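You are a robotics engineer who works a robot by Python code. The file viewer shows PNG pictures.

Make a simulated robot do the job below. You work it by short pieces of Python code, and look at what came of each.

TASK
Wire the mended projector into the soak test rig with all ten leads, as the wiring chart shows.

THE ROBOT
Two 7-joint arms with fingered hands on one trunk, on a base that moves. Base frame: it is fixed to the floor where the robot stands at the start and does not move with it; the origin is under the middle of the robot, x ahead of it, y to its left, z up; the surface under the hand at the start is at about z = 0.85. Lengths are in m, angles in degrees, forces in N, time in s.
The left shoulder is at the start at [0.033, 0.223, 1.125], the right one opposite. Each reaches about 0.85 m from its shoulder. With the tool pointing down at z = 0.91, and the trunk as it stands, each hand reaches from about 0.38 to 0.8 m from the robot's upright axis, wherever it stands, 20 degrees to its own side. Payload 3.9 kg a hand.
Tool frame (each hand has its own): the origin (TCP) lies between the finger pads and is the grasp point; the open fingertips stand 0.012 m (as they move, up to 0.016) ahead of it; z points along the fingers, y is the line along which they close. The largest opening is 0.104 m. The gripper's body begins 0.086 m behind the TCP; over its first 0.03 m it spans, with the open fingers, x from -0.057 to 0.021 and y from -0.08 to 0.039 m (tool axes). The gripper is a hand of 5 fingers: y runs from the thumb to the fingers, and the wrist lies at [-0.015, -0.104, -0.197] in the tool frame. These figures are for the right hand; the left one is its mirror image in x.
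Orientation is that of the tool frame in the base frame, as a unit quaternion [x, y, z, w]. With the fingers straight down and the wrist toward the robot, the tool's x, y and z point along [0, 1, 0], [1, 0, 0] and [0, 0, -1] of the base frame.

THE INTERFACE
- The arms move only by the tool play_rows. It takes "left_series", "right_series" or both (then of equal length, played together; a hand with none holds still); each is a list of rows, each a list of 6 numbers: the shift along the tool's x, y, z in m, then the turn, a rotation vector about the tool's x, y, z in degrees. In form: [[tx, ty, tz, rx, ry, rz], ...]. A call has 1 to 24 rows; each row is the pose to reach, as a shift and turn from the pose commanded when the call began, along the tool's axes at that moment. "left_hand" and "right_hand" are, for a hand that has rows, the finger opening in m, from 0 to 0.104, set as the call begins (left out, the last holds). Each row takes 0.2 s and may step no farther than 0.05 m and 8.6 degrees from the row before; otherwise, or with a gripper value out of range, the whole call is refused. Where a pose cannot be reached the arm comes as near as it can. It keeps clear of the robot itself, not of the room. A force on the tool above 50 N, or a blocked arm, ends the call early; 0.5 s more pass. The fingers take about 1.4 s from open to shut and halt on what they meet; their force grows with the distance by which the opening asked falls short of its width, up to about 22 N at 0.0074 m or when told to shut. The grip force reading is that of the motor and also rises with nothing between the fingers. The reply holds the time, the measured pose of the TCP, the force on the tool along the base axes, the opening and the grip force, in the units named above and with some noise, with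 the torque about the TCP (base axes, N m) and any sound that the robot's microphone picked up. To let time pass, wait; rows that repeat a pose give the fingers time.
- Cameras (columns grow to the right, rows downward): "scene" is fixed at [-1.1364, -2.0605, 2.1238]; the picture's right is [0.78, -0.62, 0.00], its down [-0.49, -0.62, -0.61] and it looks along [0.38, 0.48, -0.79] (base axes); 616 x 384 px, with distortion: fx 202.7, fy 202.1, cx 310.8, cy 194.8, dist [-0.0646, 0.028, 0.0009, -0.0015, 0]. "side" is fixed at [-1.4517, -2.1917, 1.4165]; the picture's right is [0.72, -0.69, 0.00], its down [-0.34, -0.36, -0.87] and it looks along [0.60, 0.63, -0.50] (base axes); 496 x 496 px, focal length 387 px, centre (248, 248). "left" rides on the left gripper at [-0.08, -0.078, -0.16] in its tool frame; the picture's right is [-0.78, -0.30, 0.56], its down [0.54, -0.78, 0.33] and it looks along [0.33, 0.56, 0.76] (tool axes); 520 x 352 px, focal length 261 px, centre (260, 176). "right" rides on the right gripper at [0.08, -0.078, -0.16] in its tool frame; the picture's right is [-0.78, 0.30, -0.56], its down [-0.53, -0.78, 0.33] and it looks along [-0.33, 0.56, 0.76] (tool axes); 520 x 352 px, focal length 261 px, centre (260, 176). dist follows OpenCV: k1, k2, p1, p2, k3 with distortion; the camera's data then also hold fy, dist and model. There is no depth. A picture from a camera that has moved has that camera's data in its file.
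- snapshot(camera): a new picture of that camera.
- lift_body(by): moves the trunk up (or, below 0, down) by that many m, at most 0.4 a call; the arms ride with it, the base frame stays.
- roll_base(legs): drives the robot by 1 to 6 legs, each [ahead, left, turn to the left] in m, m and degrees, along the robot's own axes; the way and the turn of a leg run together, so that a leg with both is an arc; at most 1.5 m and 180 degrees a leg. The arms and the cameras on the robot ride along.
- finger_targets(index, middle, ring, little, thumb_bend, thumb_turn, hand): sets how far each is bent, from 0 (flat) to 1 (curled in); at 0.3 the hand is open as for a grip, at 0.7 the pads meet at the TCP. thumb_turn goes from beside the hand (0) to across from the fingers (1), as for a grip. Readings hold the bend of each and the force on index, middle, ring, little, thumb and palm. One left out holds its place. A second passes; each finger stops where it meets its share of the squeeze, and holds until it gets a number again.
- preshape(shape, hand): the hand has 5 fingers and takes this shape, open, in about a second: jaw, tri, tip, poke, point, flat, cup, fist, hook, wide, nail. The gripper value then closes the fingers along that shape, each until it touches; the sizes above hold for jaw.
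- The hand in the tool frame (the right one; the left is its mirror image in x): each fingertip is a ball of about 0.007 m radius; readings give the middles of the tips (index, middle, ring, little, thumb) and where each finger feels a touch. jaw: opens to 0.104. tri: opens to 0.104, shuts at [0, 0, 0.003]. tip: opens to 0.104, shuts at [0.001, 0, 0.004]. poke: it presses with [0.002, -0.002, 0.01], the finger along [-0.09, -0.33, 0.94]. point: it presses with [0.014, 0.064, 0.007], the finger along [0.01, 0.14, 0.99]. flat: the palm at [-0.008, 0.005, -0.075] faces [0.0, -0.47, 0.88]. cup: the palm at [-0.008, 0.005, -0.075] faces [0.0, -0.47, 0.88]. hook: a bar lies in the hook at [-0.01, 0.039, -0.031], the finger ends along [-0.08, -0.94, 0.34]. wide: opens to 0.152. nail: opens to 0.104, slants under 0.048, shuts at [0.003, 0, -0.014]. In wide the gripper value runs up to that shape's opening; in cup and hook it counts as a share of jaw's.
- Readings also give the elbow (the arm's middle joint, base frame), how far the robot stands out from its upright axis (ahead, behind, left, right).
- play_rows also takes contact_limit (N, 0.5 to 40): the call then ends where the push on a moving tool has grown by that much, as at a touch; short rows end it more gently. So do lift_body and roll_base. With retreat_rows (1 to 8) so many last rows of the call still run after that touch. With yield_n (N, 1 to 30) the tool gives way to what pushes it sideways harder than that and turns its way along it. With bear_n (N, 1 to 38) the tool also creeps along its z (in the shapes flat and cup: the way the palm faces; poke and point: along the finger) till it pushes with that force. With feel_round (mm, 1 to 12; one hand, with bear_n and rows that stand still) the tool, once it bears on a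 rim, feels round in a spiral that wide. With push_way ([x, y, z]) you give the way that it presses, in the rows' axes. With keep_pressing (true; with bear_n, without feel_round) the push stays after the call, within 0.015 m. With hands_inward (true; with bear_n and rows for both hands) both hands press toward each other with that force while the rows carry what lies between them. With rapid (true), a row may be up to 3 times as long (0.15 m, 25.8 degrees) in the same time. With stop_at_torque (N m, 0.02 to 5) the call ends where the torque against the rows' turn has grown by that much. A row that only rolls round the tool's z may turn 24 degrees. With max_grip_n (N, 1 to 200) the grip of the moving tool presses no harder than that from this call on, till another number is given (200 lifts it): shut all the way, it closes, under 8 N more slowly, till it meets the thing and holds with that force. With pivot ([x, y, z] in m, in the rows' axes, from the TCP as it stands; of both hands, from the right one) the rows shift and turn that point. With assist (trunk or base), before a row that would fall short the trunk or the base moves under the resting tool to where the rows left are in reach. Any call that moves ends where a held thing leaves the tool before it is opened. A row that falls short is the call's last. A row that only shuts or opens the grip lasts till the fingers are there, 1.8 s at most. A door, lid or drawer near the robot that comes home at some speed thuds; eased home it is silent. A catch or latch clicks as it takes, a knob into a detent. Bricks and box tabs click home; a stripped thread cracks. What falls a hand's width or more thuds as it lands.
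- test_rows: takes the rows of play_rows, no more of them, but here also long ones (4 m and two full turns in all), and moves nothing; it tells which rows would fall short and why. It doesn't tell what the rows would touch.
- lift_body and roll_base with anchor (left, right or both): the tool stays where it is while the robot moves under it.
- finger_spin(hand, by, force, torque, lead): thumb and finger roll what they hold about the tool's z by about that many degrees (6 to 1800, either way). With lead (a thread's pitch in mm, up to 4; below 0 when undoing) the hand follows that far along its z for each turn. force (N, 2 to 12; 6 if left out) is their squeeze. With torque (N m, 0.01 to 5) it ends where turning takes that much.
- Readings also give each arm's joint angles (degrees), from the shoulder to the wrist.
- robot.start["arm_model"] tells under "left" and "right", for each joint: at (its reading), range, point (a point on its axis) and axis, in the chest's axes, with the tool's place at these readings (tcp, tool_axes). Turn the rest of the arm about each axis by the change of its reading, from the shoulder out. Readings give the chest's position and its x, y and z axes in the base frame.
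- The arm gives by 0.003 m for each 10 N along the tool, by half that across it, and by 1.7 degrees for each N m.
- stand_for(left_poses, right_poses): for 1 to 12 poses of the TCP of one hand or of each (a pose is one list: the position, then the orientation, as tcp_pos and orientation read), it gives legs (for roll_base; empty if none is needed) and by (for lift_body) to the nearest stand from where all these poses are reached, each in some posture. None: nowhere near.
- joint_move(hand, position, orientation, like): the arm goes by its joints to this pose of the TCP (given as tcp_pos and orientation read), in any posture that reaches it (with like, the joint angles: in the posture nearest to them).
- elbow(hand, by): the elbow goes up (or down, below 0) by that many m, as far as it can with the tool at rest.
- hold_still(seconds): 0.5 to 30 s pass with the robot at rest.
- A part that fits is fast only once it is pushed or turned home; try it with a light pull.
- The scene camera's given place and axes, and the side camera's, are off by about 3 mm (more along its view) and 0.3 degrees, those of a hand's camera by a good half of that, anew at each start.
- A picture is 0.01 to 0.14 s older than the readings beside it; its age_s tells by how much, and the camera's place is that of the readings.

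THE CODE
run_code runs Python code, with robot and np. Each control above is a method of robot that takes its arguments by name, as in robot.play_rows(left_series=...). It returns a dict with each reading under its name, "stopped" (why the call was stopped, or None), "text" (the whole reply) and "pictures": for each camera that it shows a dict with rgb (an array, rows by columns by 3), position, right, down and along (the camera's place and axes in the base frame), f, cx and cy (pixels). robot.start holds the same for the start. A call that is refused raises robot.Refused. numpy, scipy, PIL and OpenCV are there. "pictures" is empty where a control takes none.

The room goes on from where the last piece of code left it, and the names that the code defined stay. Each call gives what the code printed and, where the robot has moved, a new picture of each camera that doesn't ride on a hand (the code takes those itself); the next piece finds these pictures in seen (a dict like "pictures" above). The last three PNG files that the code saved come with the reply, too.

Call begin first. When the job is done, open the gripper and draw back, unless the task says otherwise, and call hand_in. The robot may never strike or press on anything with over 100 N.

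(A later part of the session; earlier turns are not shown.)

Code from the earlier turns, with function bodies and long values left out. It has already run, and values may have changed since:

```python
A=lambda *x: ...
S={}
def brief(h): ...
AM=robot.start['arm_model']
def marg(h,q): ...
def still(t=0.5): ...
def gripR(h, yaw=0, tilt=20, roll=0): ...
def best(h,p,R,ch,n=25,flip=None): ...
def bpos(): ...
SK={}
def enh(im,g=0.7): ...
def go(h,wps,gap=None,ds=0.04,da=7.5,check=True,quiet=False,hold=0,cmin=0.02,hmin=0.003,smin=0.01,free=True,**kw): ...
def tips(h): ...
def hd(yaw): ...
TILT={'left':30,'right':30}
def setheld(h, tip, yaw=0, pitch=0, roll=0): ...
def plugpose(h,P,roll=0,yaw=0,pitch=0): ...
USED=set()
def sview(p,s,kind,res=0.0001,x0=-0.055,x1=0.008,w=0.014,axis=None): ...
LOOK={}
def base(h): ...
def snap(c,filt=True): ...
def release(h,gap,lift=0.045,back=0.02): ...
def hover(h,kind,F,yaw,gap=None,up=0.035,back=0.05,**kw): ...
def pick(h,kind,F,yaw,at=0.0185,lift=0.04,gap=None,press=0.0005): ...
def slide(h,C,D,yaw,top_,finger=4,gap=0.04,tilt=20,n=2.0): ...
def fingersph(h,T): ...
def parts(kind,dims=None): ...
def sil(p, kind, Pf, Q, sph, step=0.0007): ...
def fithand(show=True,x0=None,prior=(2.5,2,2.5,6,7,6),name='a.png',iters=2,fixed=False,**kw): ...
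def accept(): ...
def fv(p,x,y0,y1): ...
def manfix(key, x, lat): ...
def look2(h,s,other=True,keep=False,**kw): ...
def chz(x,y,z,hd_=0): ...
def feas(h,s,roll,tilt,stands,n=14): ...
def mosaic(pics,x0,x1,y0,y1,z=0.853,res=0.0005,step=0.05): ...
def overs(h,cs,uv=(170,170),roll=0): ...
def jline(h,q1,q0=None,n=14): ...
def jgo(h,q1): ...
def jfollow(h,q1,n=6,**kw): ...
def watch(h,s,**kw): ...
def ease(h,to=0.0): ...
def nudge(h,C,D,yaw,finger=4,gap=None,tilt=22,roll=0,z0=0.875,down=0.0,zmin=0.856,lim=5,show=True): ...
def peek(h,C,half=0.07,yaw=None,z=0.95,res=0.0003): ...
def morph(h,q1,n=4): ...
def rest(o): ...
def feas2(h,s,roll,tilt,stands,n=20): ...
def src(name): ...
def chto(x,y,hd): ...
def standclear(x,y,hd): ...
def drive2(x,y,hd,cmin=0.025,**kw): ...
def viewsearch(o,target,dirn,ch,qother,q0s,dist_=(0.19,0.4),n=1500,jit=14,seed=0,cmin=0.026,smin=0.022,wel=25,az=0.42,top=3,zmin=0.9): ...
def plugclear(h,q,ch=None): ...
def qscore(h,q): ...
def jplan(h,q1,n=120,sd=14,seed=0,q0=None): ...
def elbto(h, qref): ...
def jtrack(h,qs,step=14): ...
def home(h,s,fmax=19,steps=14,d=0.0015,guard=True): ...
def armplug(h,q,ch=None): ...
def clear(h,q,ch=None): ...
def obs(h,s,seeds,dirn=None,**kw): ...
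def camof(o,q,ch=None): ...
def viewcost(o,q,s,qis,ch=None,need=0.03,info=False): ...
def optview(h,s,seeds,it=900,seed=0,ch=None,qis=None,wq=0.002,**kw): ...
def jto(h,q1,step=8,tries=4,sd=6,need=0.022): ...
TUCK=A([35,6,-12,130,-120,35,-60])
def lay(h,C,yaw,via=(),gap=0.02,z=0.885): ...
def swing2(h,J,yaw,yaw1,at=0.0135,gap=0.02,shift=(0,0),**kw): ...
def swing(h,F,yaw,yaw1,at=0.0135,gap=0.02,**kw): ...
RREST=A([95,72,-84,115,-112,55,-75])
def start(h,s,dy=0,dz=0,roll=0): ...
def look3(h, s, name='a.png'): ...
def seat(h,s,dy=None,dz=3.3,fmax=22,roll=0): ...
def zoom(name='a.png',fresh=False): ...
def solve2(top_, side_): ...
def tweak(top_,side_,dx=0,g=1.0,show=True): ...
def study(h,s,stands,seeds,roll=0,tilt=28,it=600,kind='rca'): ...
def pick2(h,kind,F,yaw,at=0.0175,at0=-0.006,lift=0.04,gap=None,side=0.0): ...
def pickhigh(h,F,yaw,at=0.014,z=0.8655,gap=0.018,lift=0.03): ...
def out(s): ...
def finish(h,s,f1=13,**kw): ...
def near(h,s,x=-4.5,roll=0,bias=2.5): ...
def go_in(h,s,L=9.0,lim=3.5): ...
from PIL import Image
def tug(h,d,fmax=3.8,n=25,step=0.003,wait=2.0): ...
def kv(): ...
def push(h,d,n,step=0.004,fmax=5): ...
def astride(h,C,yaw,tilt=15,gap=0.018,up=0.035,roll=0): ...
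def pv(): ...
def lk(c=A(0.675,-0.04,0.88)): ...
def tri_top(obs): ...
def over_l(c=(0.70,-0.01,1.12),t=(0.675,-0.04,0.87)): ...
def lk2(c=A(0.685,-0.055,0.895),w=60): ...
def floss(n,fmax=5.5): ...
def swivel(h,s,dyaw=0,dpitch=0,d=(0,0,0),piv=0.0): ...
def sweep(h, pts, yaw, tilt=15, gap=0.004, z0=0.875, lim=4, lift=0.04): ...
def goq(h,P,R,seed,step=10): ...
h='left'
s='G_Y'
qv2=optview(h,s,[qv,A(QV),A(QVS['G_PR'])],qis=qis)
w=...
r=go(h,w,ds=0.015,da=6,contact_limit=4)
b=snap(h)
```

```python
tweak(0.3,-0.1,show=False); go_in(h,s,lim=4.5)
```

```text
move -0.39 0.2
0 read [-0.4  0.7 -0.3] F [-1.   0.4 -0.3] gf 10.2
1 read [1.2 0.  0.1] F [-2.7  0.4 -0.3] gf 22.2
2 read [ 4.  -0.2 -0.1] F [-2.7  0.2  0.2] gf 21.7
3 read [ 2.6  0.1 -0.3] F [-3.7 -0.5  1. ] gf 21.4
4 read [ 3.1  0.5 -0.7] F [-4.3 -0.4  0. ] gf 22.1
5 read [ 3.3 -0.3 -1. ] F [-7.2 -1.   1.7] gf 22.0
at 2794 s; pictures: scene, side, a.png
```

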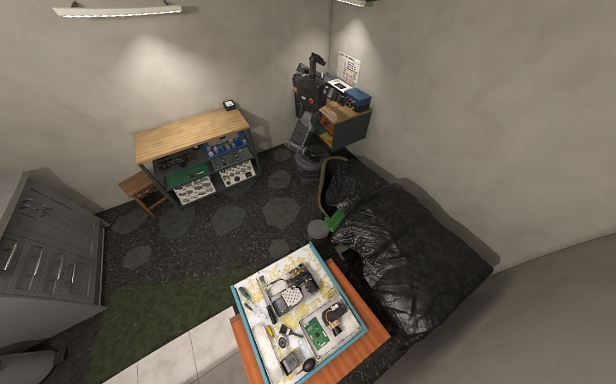

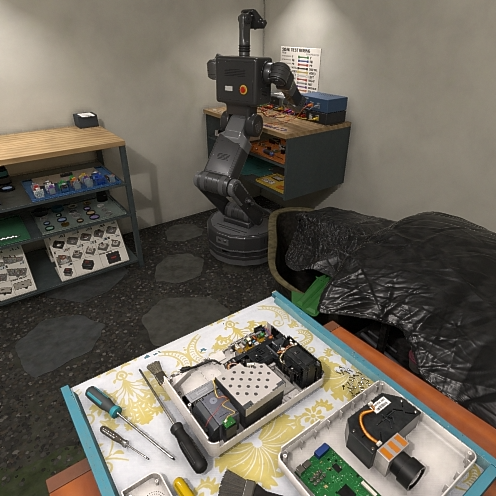

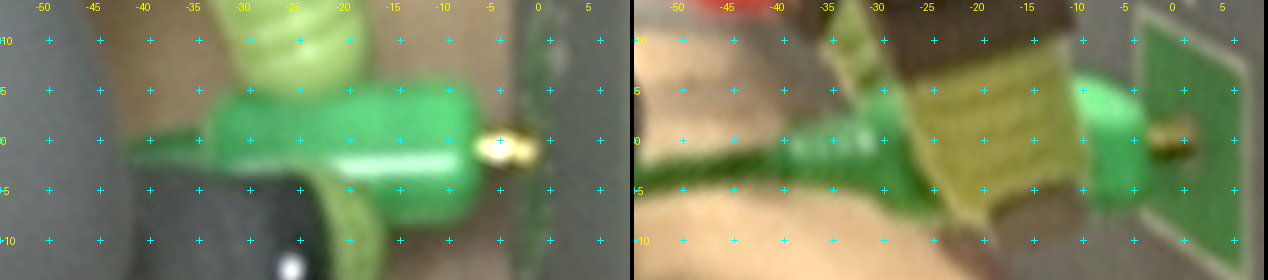

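```python
P,R=base(h); go(h,(P+A(0,-0.0003,0),R),check=False,free=False,quiet=True,hold=1)
print(home(h,s,fmax=13,steps=8,guard=False)); look3(h,s)
```

```text
0 read [ 5.7  0.8 -0.4] F [-8.2 -0.2  0.9] gf 21.7
1 read [ 6.1 -0.8 -0.9] F [-10.2  -0.3   1.8] gf 21.9
  >> heard: snap
2 read [ 8.3  1.7 -0.6] F [-7.7 -0.3  1.8] gf 22.3
3 read [ 9.5  0.6 -0.4] F [-7.5  0.3  1.7] gf 21.8
True
at 2798 s; pictures: scene, side, a.png
```

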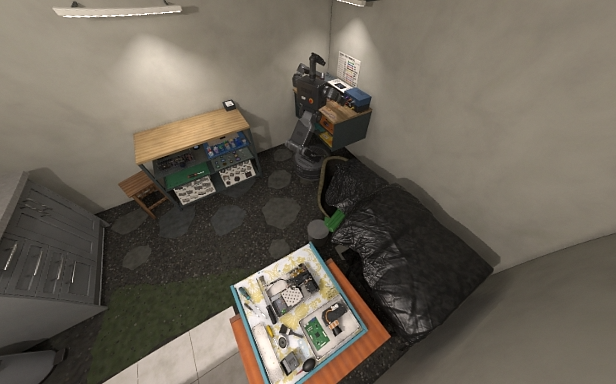

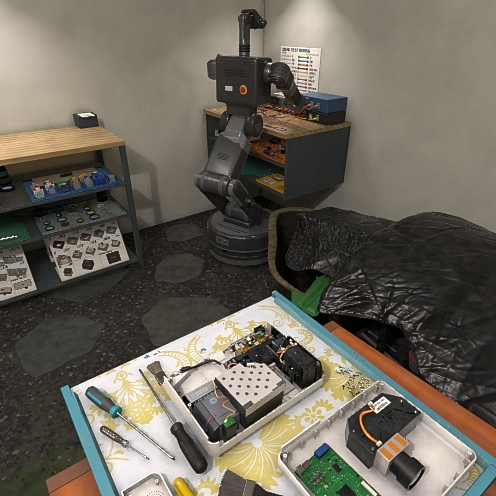

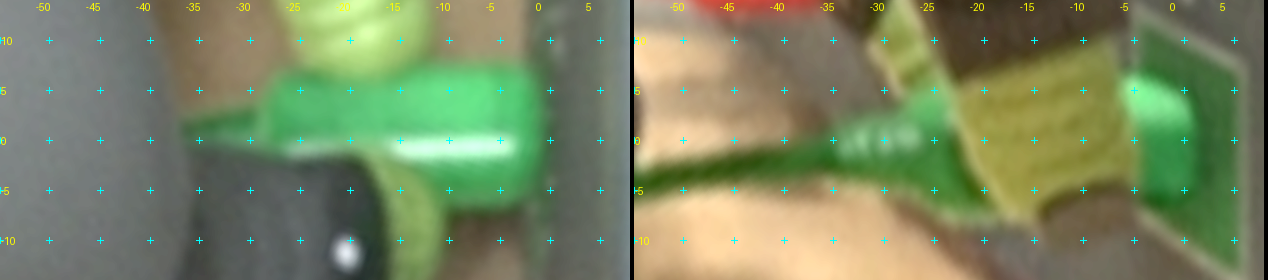

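```python
home(h,s,fmax=10,steps=2,guard=False); USED.add(s); release(h,0.019,**out(s)); look3(h,s); print(len(USED))
Image.fromarray(snap('right')['rgb']).resize((1300,880),Image.LANCZOS).save('b.png')
```

```text
0 read [9.9 0.7 0. ] F [-10.5  -1.2   2.4] gf 22.0
eased [1.4 0.8 2.5]
left tcp [0.7543 0.1506 0.8877] F [ 0.7 -0.4  0.4] gap 0.0189 gf 0.1 ff [0.0, 0.0, 0.0, 0.1, 0.0, 0.1] elb [0.38 0.07 1.19] q [95.7, 35.5, -121.2, 70.6, -127.0, 60.3, -42.7] stop: None
left tcp [0.734  0.1524 0.9282] F [ 0.2 -0.3  0. ] gap 0.0189 gf 0.0 ff [0.1, 0.1, 0.0, 0.1, 0.1, 0.1] elb [0.36 0.09 1.22] q [102.5, 39.8, -123.4, 78.8, -125.3, 63.4, -42.8] stop: None
16
at 2806 s; pictures: scene, side, a.png, b.png
```

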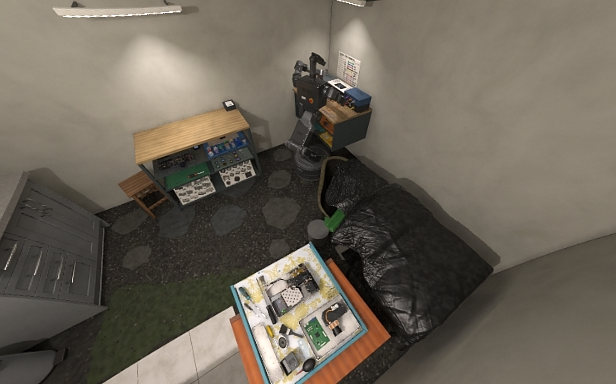

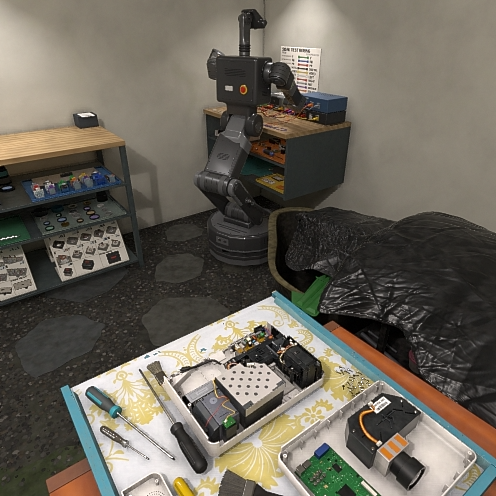

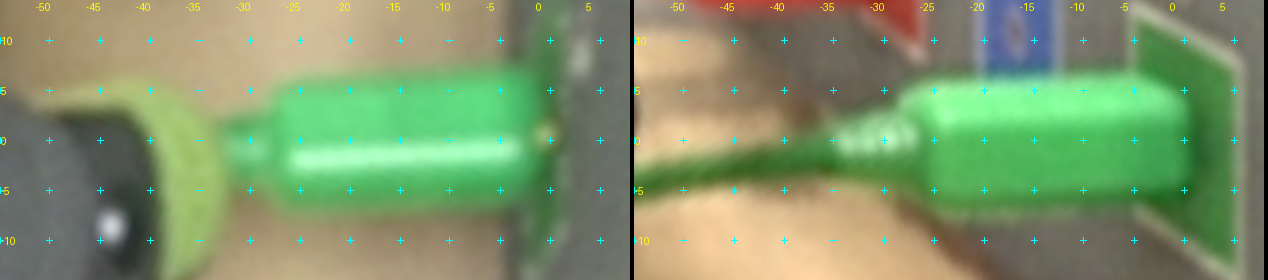

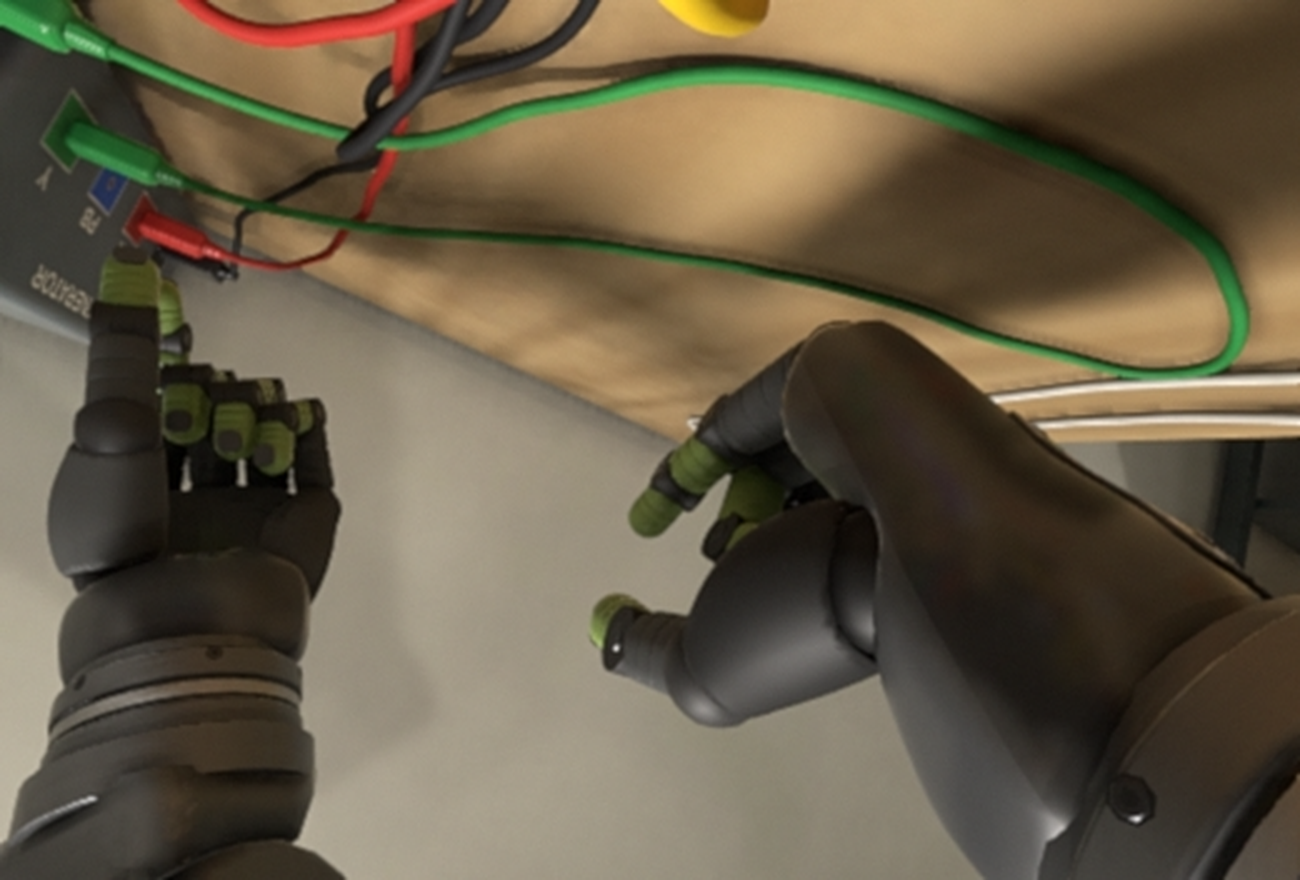

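```python
jto('right',A(RREST),step=10)
P,R=base('left'); go('left',(P+A(-0.03,0,0.05),R),quiet=True)
jto('left',A(TUCK),step=10); brief('left')
pics=overs('right',[(0.60,-0.12,1.15),(0.56,-0.36,1.15)])
mosaic(pics,0.37,0.80,-0.65,0.15).save('a.png')
```

```text
via [  82.   31.  -86.   94. -126.   25.  -22.] score 0.028 cap 0.018
right tcp [ 0.8189 -0.4674  1.0938] F [ 0.3 -0.4 -0.1] gap 0.0198 gf 0.0 ff [0.0, 0.0, 0.0, 0.0, 0.0, 0.1] elb [ 0.55 -0.85  1.19] q [95.2, 72.2, -84.0, 115.4, -112.0, 55.1, -74.9] stop: None
  via [  71.   26.  -66.  109. -123.   52.  -53.] score 0.027 cap 0.020
left tcp [ 0.5954 -0.2309  1.3534] F [ 0.3  0.  -0.7] gap 0.0189 gf 0.1 ff [0.0, 0.0, 0.0, 0.1, 0.1, 0.1] elb [ 0.35 -0.07  0.93] q [35.9, 9.7, -14.2, 130.2, -121.7, 31.4, -56.0] stop: None
left tcp [ 0.5954 -0.2309  1.3534] F [ 0.3  0.  -0.7] gap 0.0189 gf 0.1 ff [0.0, 0.0, 0.0, 0.1, 0.1, 0.1] elb [ 0.35 -0.07  0.93] q [35.9, 9.7, -14.2, 130.2, -121.7, 31.4, -56.0] stop: None
NOT MOVED: clearance arm 0.070 hand 0.022 self -0.002 [  98.    7.  -96.   93. -100.   86.  -73.]
at 2851 s; pictures: scene, side, a.png
```

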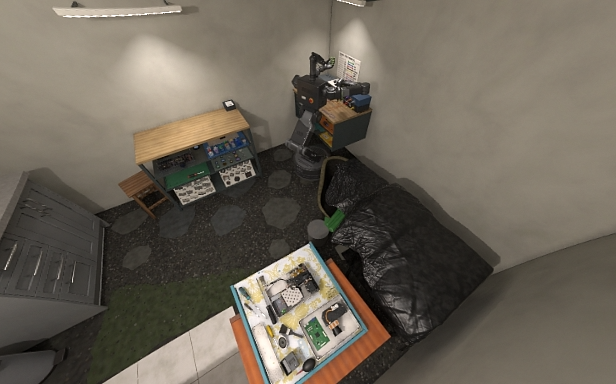

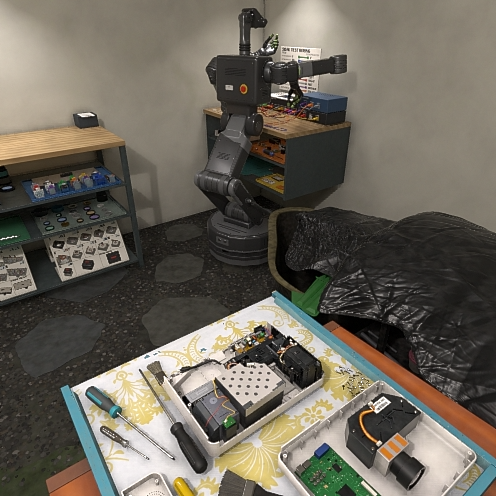

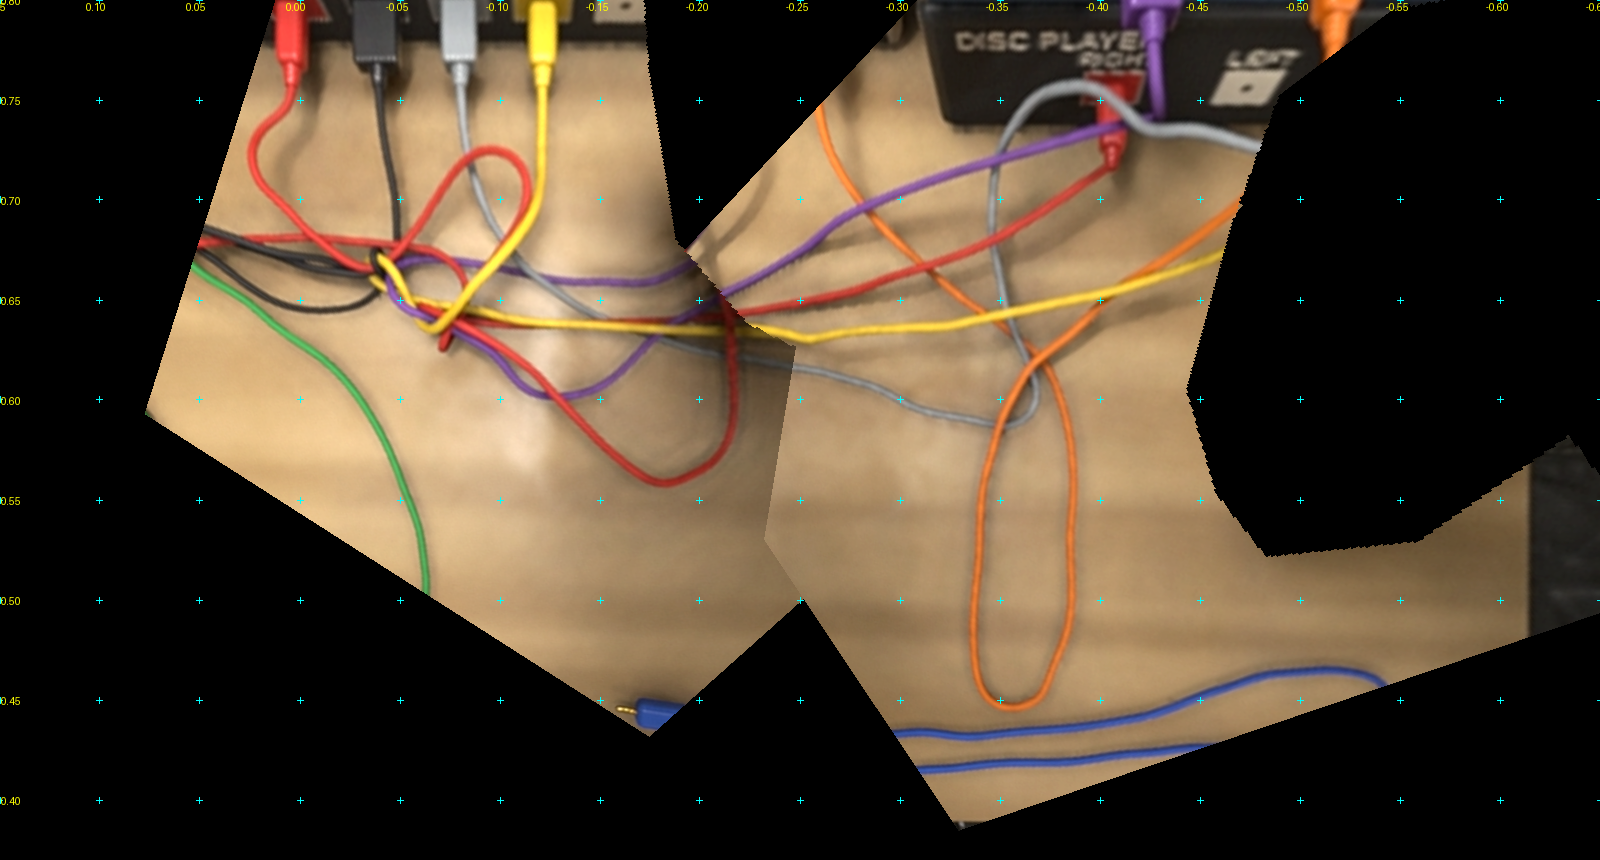

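```python
print(bpos(), S['chest'] if 'chest' in S else [k for k in S if 'chest' in k], AM['right']['range'])
h='right'
def rep(h,P,R,ch,n=10):
    qs=best(h,P,R,ch,n)
    if not qs: return 'none'
    sc=[(min(marg(h,q)/400,clear(h,q,ch)),q) for q in qs]; sc.sort(key=lambda c:-c[0]); q=sc[0][1]
    return '%s m%.0f c%.3f'%(q.round(0),marg(h,q),clear(h,q,ch))
for st in [(0.02,-0.40,20),(0.02,-0.28,20),(0.02,-0.2,20),(0.035,-0.14,20),(0.02,-0.28,40)]:
    ch=chz(st[0],st[1],1.196,st[2]); print(st)
    for P,yw in [((0.445,-0.184,0.8625),85),((0.413,-0.18,0.8625),90),((0.56,0.15,0.8625),80),((0.51,0.16,0.8625),85)]:
        print('   ',P,rep(h,A(P),gripR(h,yw,27),ch))
```

```text
[ 0.2338 -0.4005 19.65  ] ['chest position', 'chest axes'] [[-66.0, 170.0], [-23.0, 147.0], [-147.0, 147.0], [2.0, 144.0], [-164.0, 164.0], [-115.0, 115.0], [-172.0, 172.0]]
(0.02, -0.4, 20)
    (0.445, -0.184, 0.8625) [  79.   14. -106.  104. -154.   78.  -41.] m10 c0.049
    (0.413, -0.18, 0.8625) [  78.   14. -107.  108. -155.   78.  -42.] m9 c0.049
    (0.56, 0.15, 0.8625) none
    (0.51, 0.16, 0.8625) none
(0.02, -0.28, 20)
    (0.445, -0.184, 0.8625) [  99.   23. -134.  123.   23.  -68.  163.] m9 c0.049
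    (0.413, -0.18, 0.8625) [  98.   23. -133.  126.   20.  -70.  161.] m11 c0.049
    (0.56, 0.15, 0.8625) none
    (0.51, 0.16, 0.8625) none
(0.02, -0.2, 20)
    (0.445, -0.184, 0.8625) [  94.   44. -131.  131.   13.  -68.  152.] m13 c0.049
    (0.413, -0.18, 0.8625) [  91.   45. -130.  135.    9.  -70.  149.] m9 c0.049
    (0.56, 0.15, 0.8625) [  73.  -11.  -90.   49. -150.   62.  -65.] m12 c0.049
    (0.51, 0.16, 0.8625) [  77.   -9. -100.   59. -145.   62.  -58.] m14 c0.049
(0.035, -0.14, 20)
    (0.445, -0.184, 0.8625) [  95.   57. -137.  138.    5.  -65.  148.] m6 c0.049
    (0.413, -0.18, 0.8625) none
    (0.56, 0.15, 0.8625) [  76.    3.  -97.   71. -149.   67.  -55.] m15 c0.049
    (0.51, 0.16, 0.8625) [  75.    2.  -98.   79. -151.   70.  -54.] m13 c0.049
(0.02, -0.28, 40)
    (0.445, -0.184, 0.8625) [  93.   49. -134.  136.   15.  -82.  164.] m8 c0.049
    (0.413, -0.18, 0.8625) [  90.   47. -133.  139.   12.  -85.  162.] m5 c0.049
    (0.56, 0.15, 0.8625) [  77.    2.  -95.   50. -144.   65.  -55.] m20 c0.049
    (0.51, 0.16, 0.8625) [  77.    2.  -96.   58. -146.   67.  -53.] m18 c0.049
at 2851 s; pictures: none, as the robot has not moved
```

```python
brief('right'); drive2(0.02,-0.40,20); brief('right'); brief('left')
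p=snap('right'); mosaic([p],0.30,0.70,-0.65,0.05).save('a.png')
```

```text
right tcp [ 0.575  -0.4337  0.9679] F [-0.3 -0.   0.1] gap 0.0198 gf 0.0 ff [0.0, 0.0, 0.1, 0.0, 0.1, 0.1] elb [ 0.62 -0.75  1.22] q [102.8, 49.2, -101.0, 138.9, -103.3, 85.8, -69.6] stop: None
   left clear 0.069 tcp [ 0.38  -0.226  1.355] elb [ 0.13 -0.07  0.93]
   right clear 0.104 tcp [ 0.361 -0.431  0.969] elb [ 0.41 -0.75  1.23]
base [ 0.0253 -0.3988 19.55  ] None [0.448, 0.367, 0.331, 0.527]
right tcp [ 0.3602 -0.4332  0.9676] F [0.7 0.1 0.4] gap 0.0198 gf 0.1 ff [0.0, 0.0, 0.0, 0.1, 0.1, 0.0] elb [ 0.41 -0.75  1.23] q [102.8, 49.3, -101.0, 138.9, -103.3, 85.8, -69.6] stop: None
left tcp [ 0.3815 -0.229   1.3546] F [0.3 0.8 0.4] gap 0.0189 gf 0.1 ff [0.0, 0.0, 0.0, 0.0, 0.0, 0.1] elb [ 0.14 -0.07  0.93] q [35.6, 9.3, -13.9, 130.1, -121.2, 31.7, -56.9] stop: None
at 2853 s; pictures: scene, side, a.png
```

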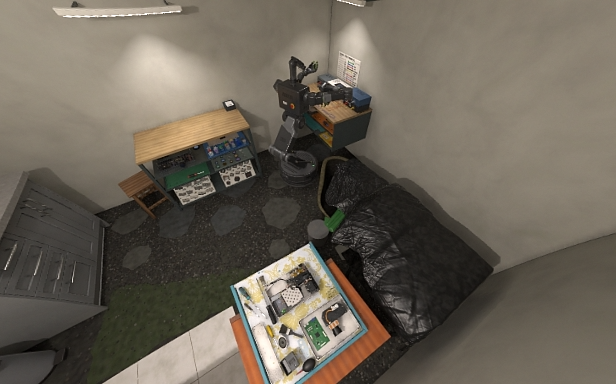

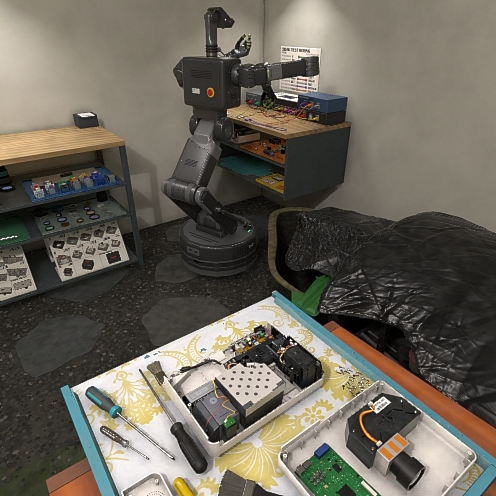

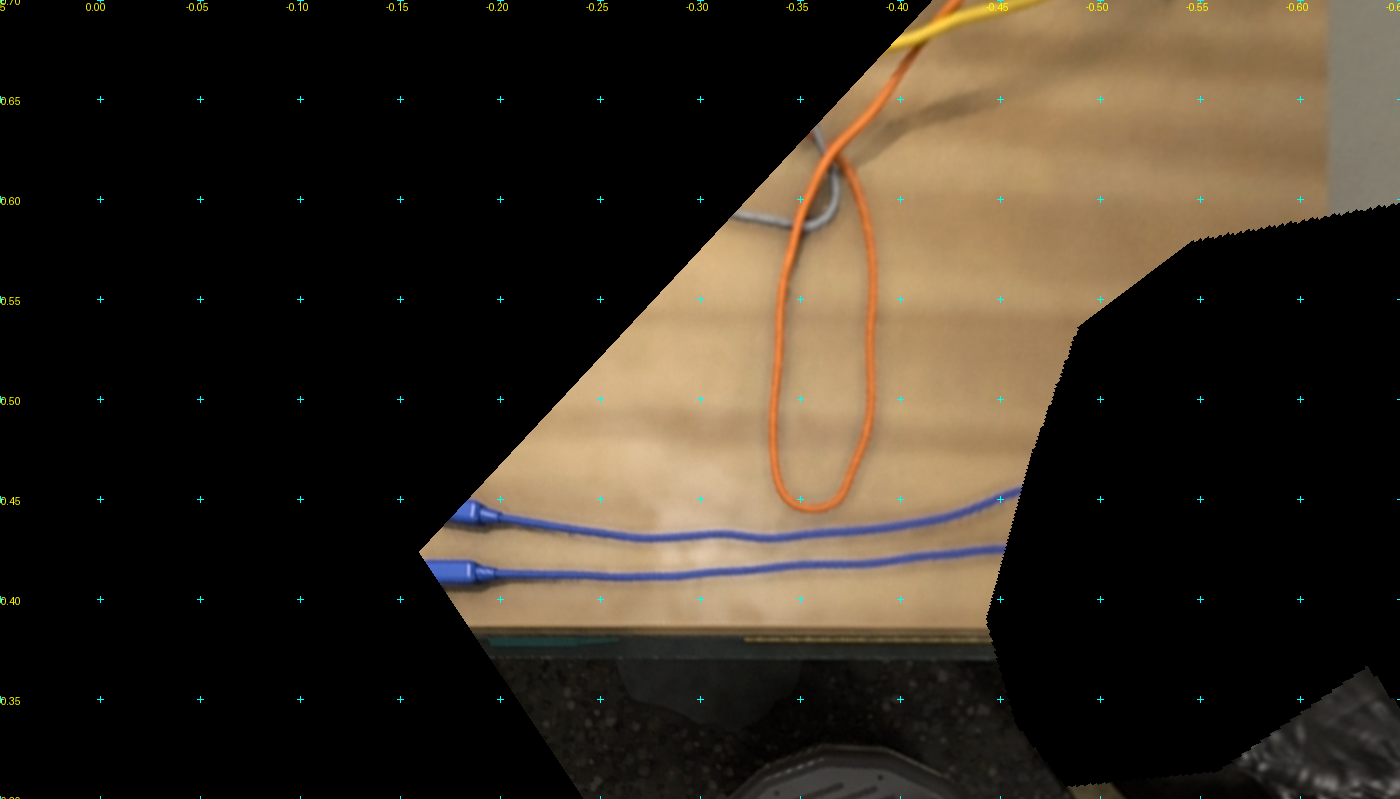

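```python
h='right'; TILT[h]=27; F=(0.445,-0.167); yw=83
seedR=A([79,14,-106,104,-154,78,-41])
R=gripR(h,yw,27); P=A(F[0],F[1],0.8625+0.075)-hd(yw)*0.05
goq(h,P,R,seedR); brief(h)
Ff=hover(h,'rca',F,yw,gap=0.022); Image.fromarray(snap(h)['rgb']).resize((1040,704)).save('b.png')
```

```text
target [  86.   19. -100.  115. -144.   87.  -42.] 0.0002 20
  via [  95.   34. -100.  127. -124.   86.  -56.] score 0.058 cap 0.045
right tcp [ 0.438  -0.2151  0.9388] F [-0.1  0.2  0.7] gap 0.0198 gf 0.0 ff [0.0, 0.0, 0.1, 0.0, 0.0, 0.0] elb [ 0.45 -0.58  1.16] q [87.7, 18.4, -101.2, 115.5, -143.5, 85.7, -40.2] stop: None
right tcp [ 0.4394 -0.2166  0.9378] F [-0.7  0.6  0.1] gap 0.0198 gf 0.0 ff [0.0, 0.0, 0.0, 0.0, 0.0, 0.0] elb [ 0.45 -0.58  1.16] q [87.6, 18.8, -101.4, 115.6, -143.8, 85.5, -40.2] stop: None
right tcp [ 0.4382 -0.2179  0.898 ] F [-0.9 -0.3  0.1] gap 0.0241 gf 0.0 ff [0.0, 0.0, 0.0, 0.1, 0.1, 0.1] elb [ 0.44 -0.58  1.14] q [83.7, 17.8, -105.0, 113.3, -149.3, 83.7, -38.2] stop: None
  plug front [ 0.4454 -0.1684  0.8561] yaw 80.8 score 202 []
at 2863 s; pictures: scene, side, a.png, b.png
```

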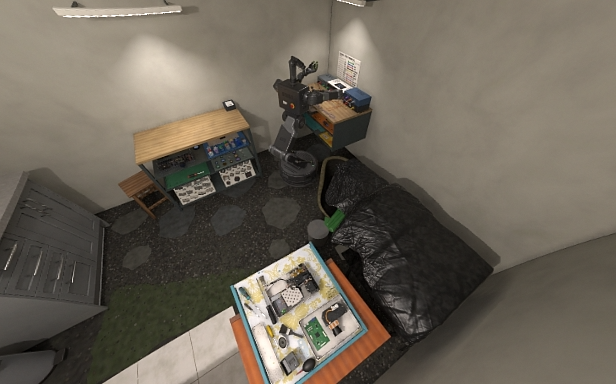

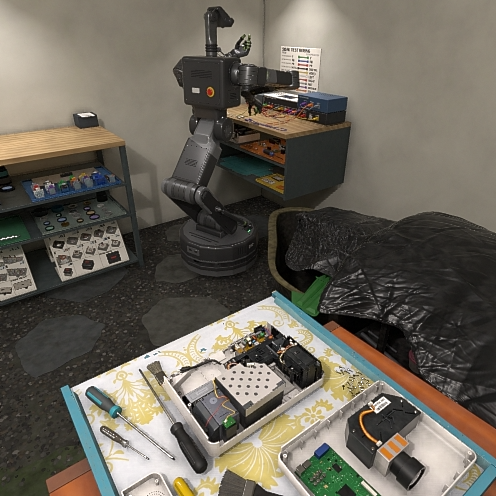

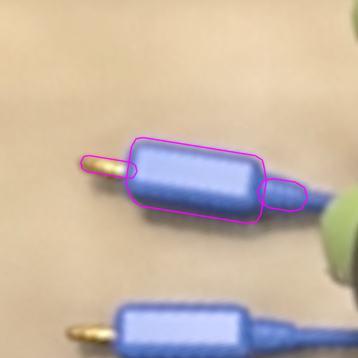

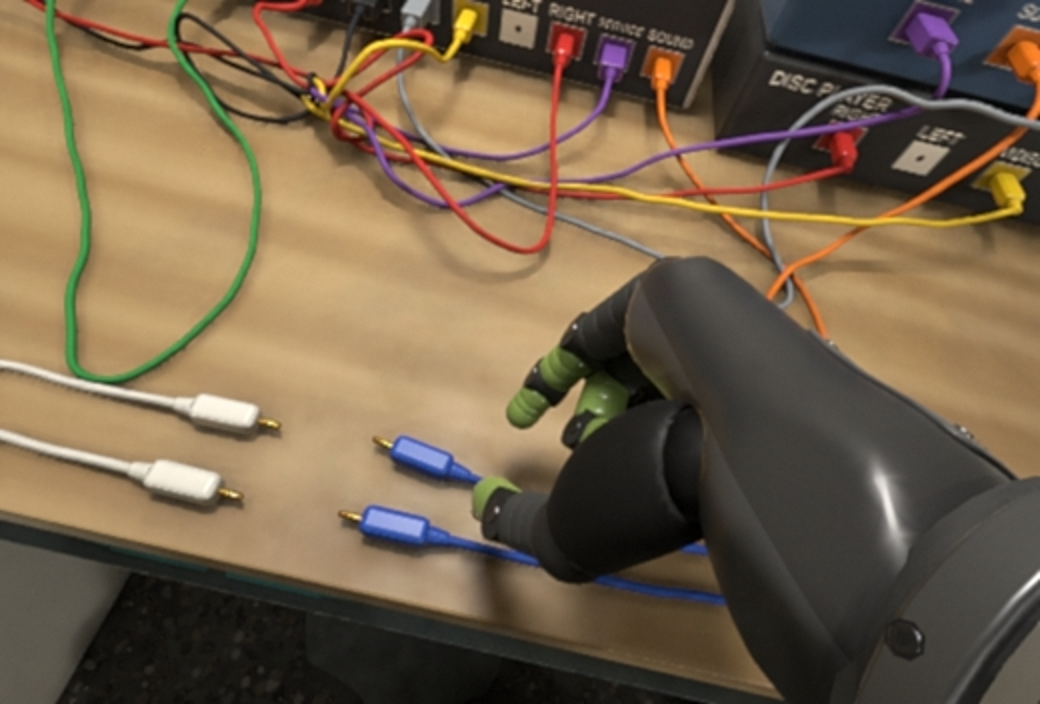

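```python
F,yaw=Ff[0],Ff[1]; yw=82
C=A(F[0],F[1],0)-hd(yaw)*0.016+A(0.0012,0,0)
pick(h,'rca',C+hd(yw)*0.017,yw,at=0.017,gap=0.020,press=0.0005,lift=0.04).save('a.png')
setheld(h,(29,1.5,-6.5),yaw=3); brief(h)
```

```text
>> stopped in row 9 (right hand): the force on the tool changed by as much as was asked; the commanded pose now lies on the row's line, as far along as the tool got
right tcp [ 0.4444 -0.1861  0.863 ] F [ 0.8 -0.6  0.8] gap 0.0203 gf 0.0 ff [0.0, 0.0, 0.0, 0.1, 1.5, 0.0] elb [ 0.43 -0.54  1.12] q [80.0, 12.0, -106.3, 103.6, -151.3, 80.8, -37.8] stop: stopped in row 9 (right hand): the force on the tool changed by as much as was asked; the commanded pose now lies on the row's line, as far along as the tool got
right tcp [ 0.4433 -0.1845  0.8629] F [-0.7  0.9  2.8] gap 0.0082 gf 6.0 ff [5.6, 0.1, 0.0, 0.0, 8.0, 0.0] elb [ 0.43 -0.54  1.12] q [79.9, 11.9, -106.4, 103.6, -151.4, 80.8, -37.7] stop: None
right tcp [ 0.445  -0.1861  0.8625] F [0.9 0.6 1.6] gap 0.0076 gf 12.5 ff [10.0, 0.0, 0.0, 0.1, 12.2, 0.0] elb [ 0.43 -0.54  1.12] q [80.0, 11.9, -106.4, 103.5, -151.4, 80.8, -37.7] stop: None
right tcp [ 0.4436 -0.1847  0.9023] F [-0.5  0.2 -0.6] gap 0.0068 gf 9.5 ff [8.9, 0.0, 0.0, 0.0, 9.0, 0.1] elb [ 0.44 -0.54  1.14] q [83.6, 12.7, -103.4, 106.8, -147.5, 83.5, -39.1] stop: None
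right tcp [ 0.4437 -0.1847  0.9022] F [0.1 0.4 0.8] gap 0.0068 gf 10.1 ff [8.9, 0.1, 0.0, 0.0, 9.0, 0.1] elb [ 0.44 -0.54  1.14] q [83.6, 12.8, -103.4, 106.8, -147.5, 83.5, -39.1] stop: None
at 2873 s; pictures: scene, side, a.png
```

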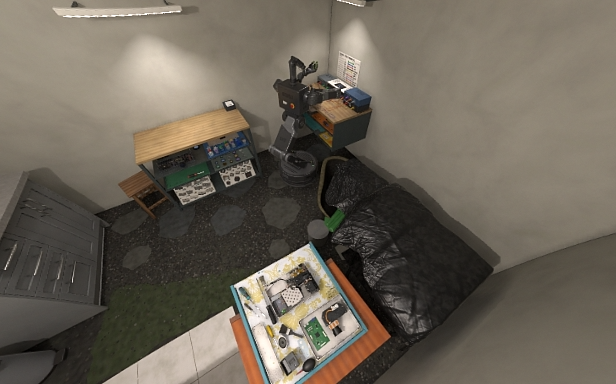

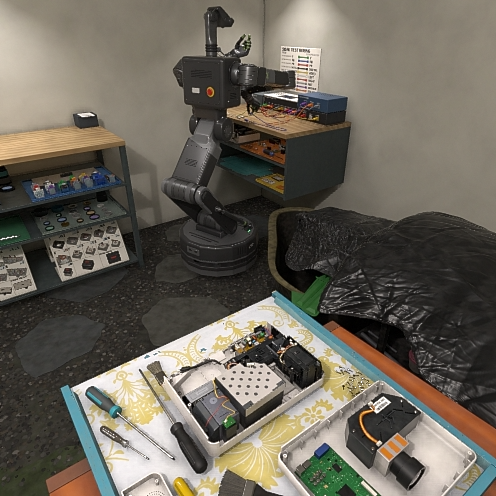

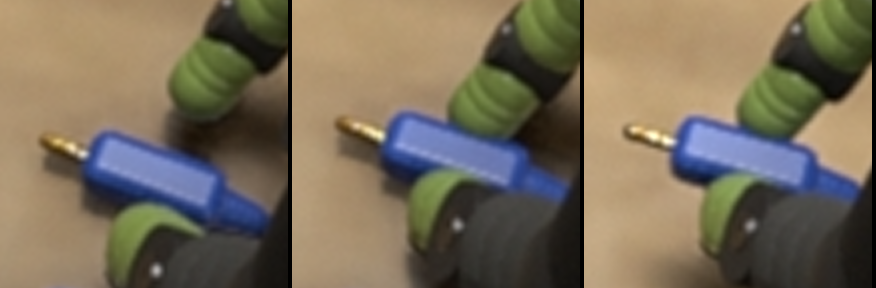

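```python
r=go(h,[(A(0.47,-0.17,0.935),gripR(h,78,27)),(A(0.525,-0.11,0.94),gripR(h,76,27))],ds=0.015,da=6,contact_limit=3); still(); brief(h)
if not r['stopped']:
    drive2(0.035,-0.14,20); brief(h); brief('left')
    p=snap(h); Image.fromarray(p['rgb']).resize((1040,704)).save('b.png'); mosaic([p],0.38,0.80,-0.10,0.36).save('a.png')
```

```text
right tcp [ 0.5243 -0.1106  0.9401] F [ 0.7  0.4 -0.4] gap 0.007 gf 10.2 ff [9.5, 0.1, 0.0, 0.0, 9.4, 0.0] elb [ 0.42 -0.48  1.16] q [86.9, 1.7, -98.2, 80.1, -139.3, 77.7, -49.2] stop: None
right tcp [ 0.5245 -0.1108  0.9399] F [-0.3  0.4  0. ] gap 0.007 gf 9.8 ff [9.5, 0.0, 0.0, 0.0, 9.6, 0.1] elb [ 0.42 -0.48  1.16] q [86.9, 1.7, -98.2, 80.1, -139.3, 77.7, -49.2] stop: None
   left clear 0.096 tcp [0.388 0.035 1.355] elb [0.14 0.19 0.93]
   right clear 0.082 tcp [0.531 0.153 0.942] elb [ 0.43 -0.22  1.16]
base [ 0.0314 -0.1394 20.25  ] None [0.598, 0.365, 0.334, 0.281]
right tcp [0.5331 0.1476 0.9399] F [-0.6 -0.3  0.5] gap 0.0078 gf 10.1 ff [9.5, 0.0, 0.0, 0.0, 9.4, 0.0] elb [ 0.43 -0.22  1.16] q [86.9, 1.6, -98.1, 79.9, -138.9, 77.7, -49.6] stop: None
left tcp [0.3903 0.0309 1.3533] F [ 0.5  0.3 -0.4] gap 0.0189 gf 0.1 ff [0.0, 0.1, 0.0, 0.1, 0.1, 0.1] elb [0.14 0.19 0.93] q [35.1, 9.6, -14.1, 130.1, -120.9, 31.2, -57.3] stop: None
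at 2883 s; pictures: scene, side, b.png, a.png
```

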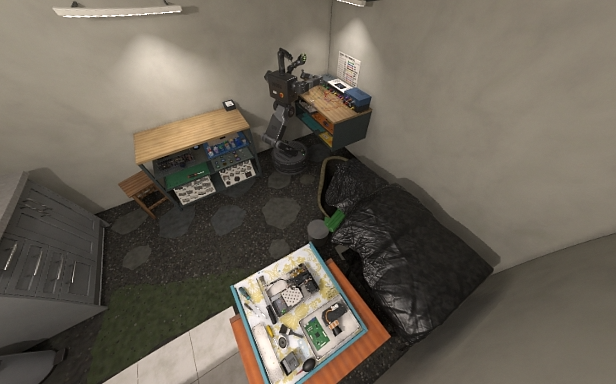

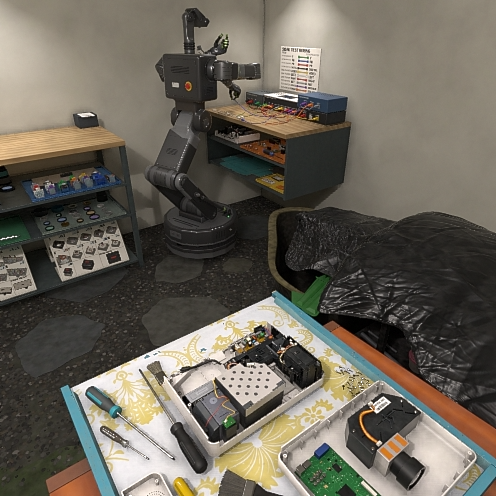

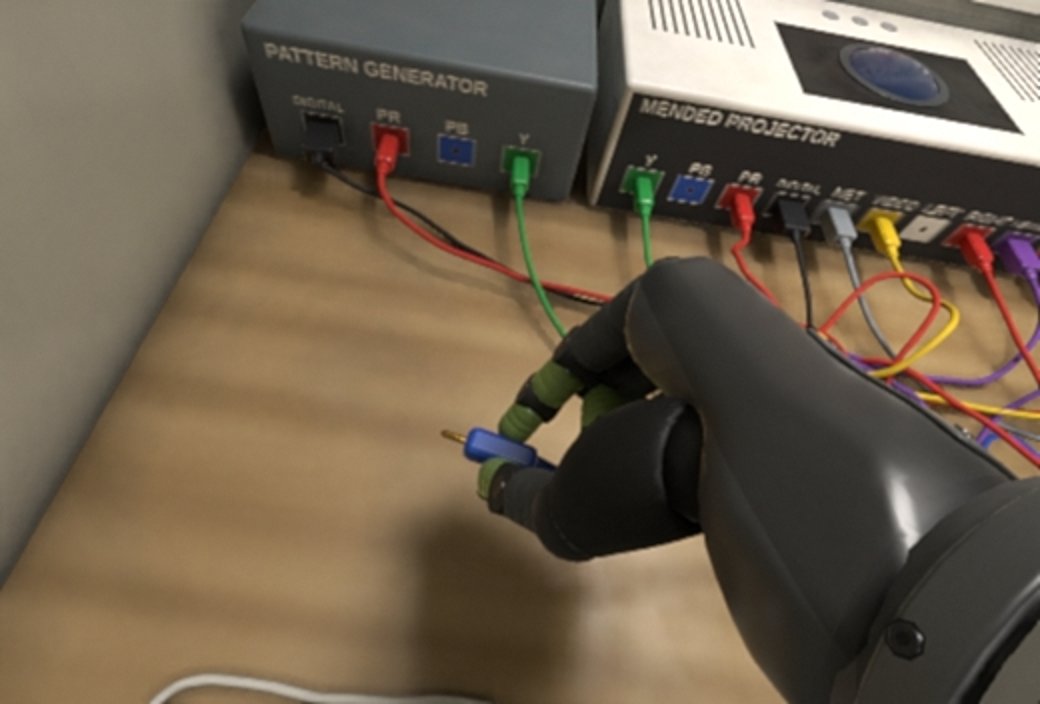

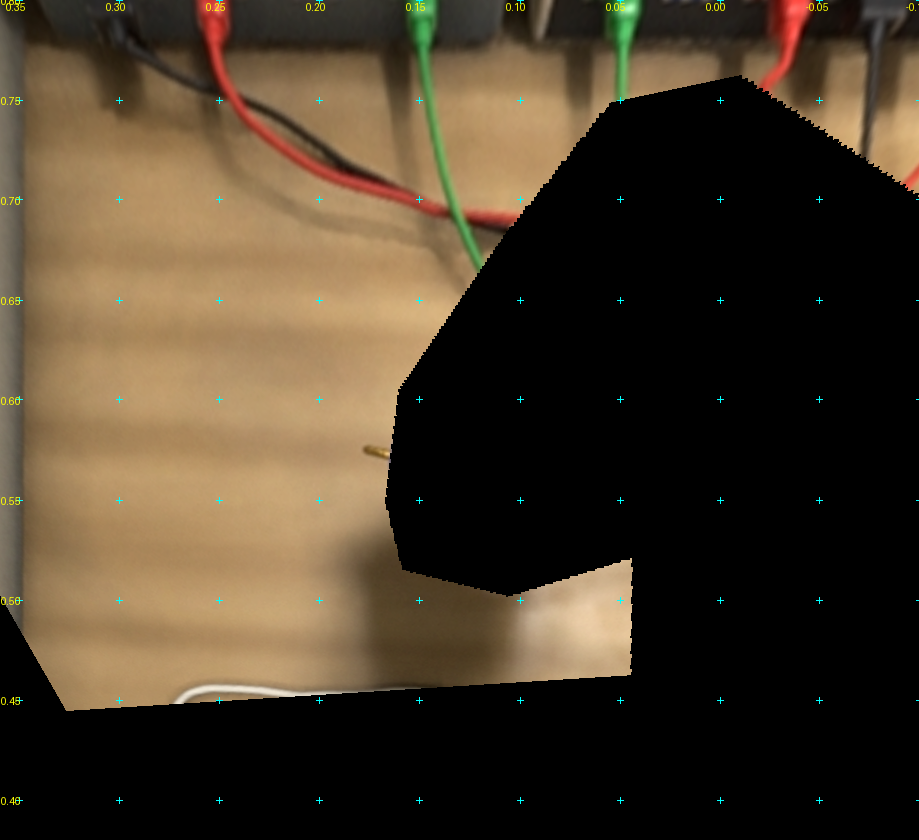

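```python
lay(h,(0.575,0.165),74).save('a.png'); brief(h)
P,R=base(h); go(h,(A(0.53,0.13,0.95),gripR(h,78,27)),quiet=True); brief(h)
```

```text
right tcp [0.5735 0.1656 0.8853] F [-0.3  0.5 -0.8] gap 0.0079 gf 10.2 ff [9.5, 0.0, 0.0, 0.0, 9.5, 0.0] elb [ 0.41 -0.2   1.12] q [79.6, -3.6, -97.9, 62.7, -143.5, 69.2, -53.9] stop: None
  >> stopped in row 10 (right hand): the force on the tool changed by as much as was asked; the commanded pose now lies on the row's line, as far along as the tool got
right tcp [0.5751 0.1653 0.863 ] F [-0.1  0.7  1. ] gap 0.0069 gf 12.1 ff [11.0, 0.0, 0.1, 0.0, 12.1, 0.0] elb [ 0.41 -0.2   1.11] q [77.1, -4.5, -97.9, 60.1, -145.6, 67.9, -53.5] stop: stopped in row 10 (right hand): the force on the tool changed by as much as was asked; the commanded pose now lies on the row's line, as far along as the tool got
right tcp [0.5754 0.1654 0.8629] F [-0.1  0.2  1.2] gap 0.0211 gf 0.0 ff [0.0, 0.0, 0.0, 0.0, 1.2, 0.0] elb [ 0.41 -0.2   1.11] q [77.1, -4.5, -98.0, 60.1, -145.6, 67.9, -53.4] stop: None
right tcp [0.567  0.136  0.9033] F [-0.  -0.7  0.3] gap 0.0201 gf 0.0 ff [0.0, 0.0, 0.0, 0.0, 0.0, 0.1] elb [ 0.43 -0.23  1.13] q [81.2, 2.7, -96.6, 73.9, -143.6, 74.1, -52.3] stop: None
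right tcp [0.5315 0.1294 0.9494] F [ 0.8  0.  -0.4] gap 0.0201 gf 0.0 ff [0.0, 0.0, 0.1, 0.1, 0.0, 0.0] elb [ 0.44 -0.25  1.15] q [85.5, 5.9, -94.6, 85.6, -140.6, 79.8, -52.2] stop: None
at 2896 s; pictures: scene, side, a.png
```

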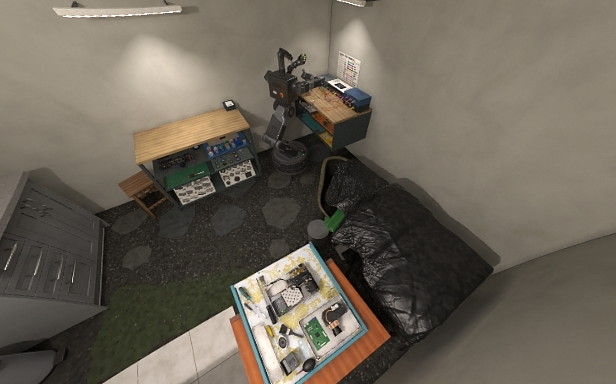

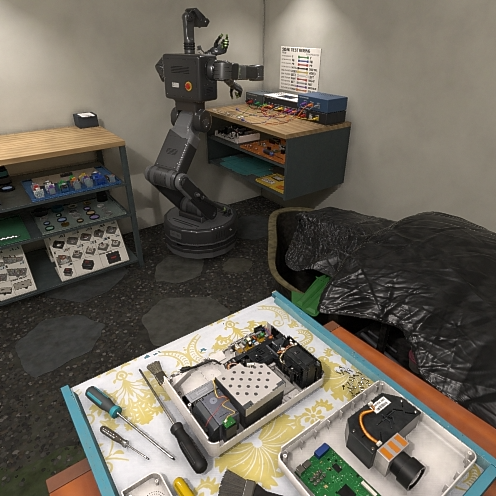

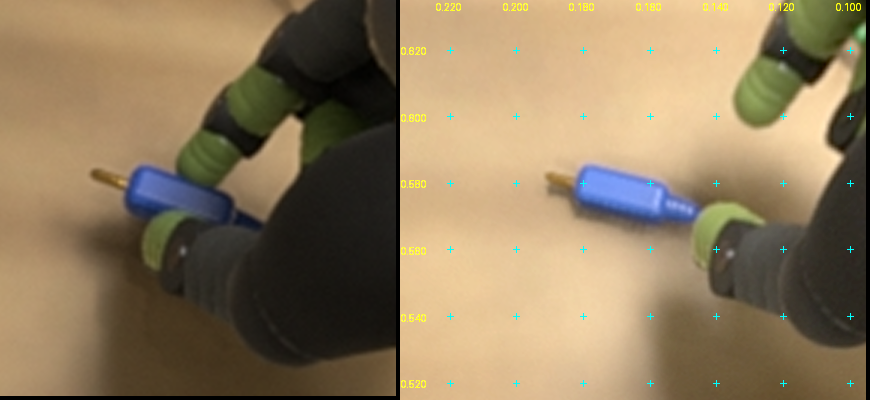

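```python
drive2(0.02,-0.40,20); brief(h)
F=(0.413,-0.163); yw=88
R=gripR(h,yw,27); go(h,(A(0.42,-0.24,0.95),R),quiet=True); still()
p=snap(h); Image.fromarray(p['rgb']).resize((1040,704)).save('b.png'); mosaic([p],0.36,0.66,-0.40,0.15).save('a.png')
```

```text
left clear 0.184 tcp [ 0.378 -0.23   1.355] elb [ 0.13 -0.07  0.93]
   right clear 0.091 tcp [ 0.519 -0.133  0.95 ] elb [ 0.43 -0.51  1.15]
base [ 0.0198 -0.4065 19.85  ] None [0.595, 0.365, 0.333, 0.295]
right tcp [ 0.5192 -0.1329  0.9485] F [-0.5 -0.2  0. ] gap 0.0201 gf 0.0 ff [0.0, 0.0, 0.0, 0.0, 0.1, 0.0] elb [ 0.42 -0.51  1.15] q [85.5, 5.9, -94.6, 85.6, -140.6, 79.8, -52.2] stop: None
at 2901 s; pictures: scene, side, b.png, a.png
```

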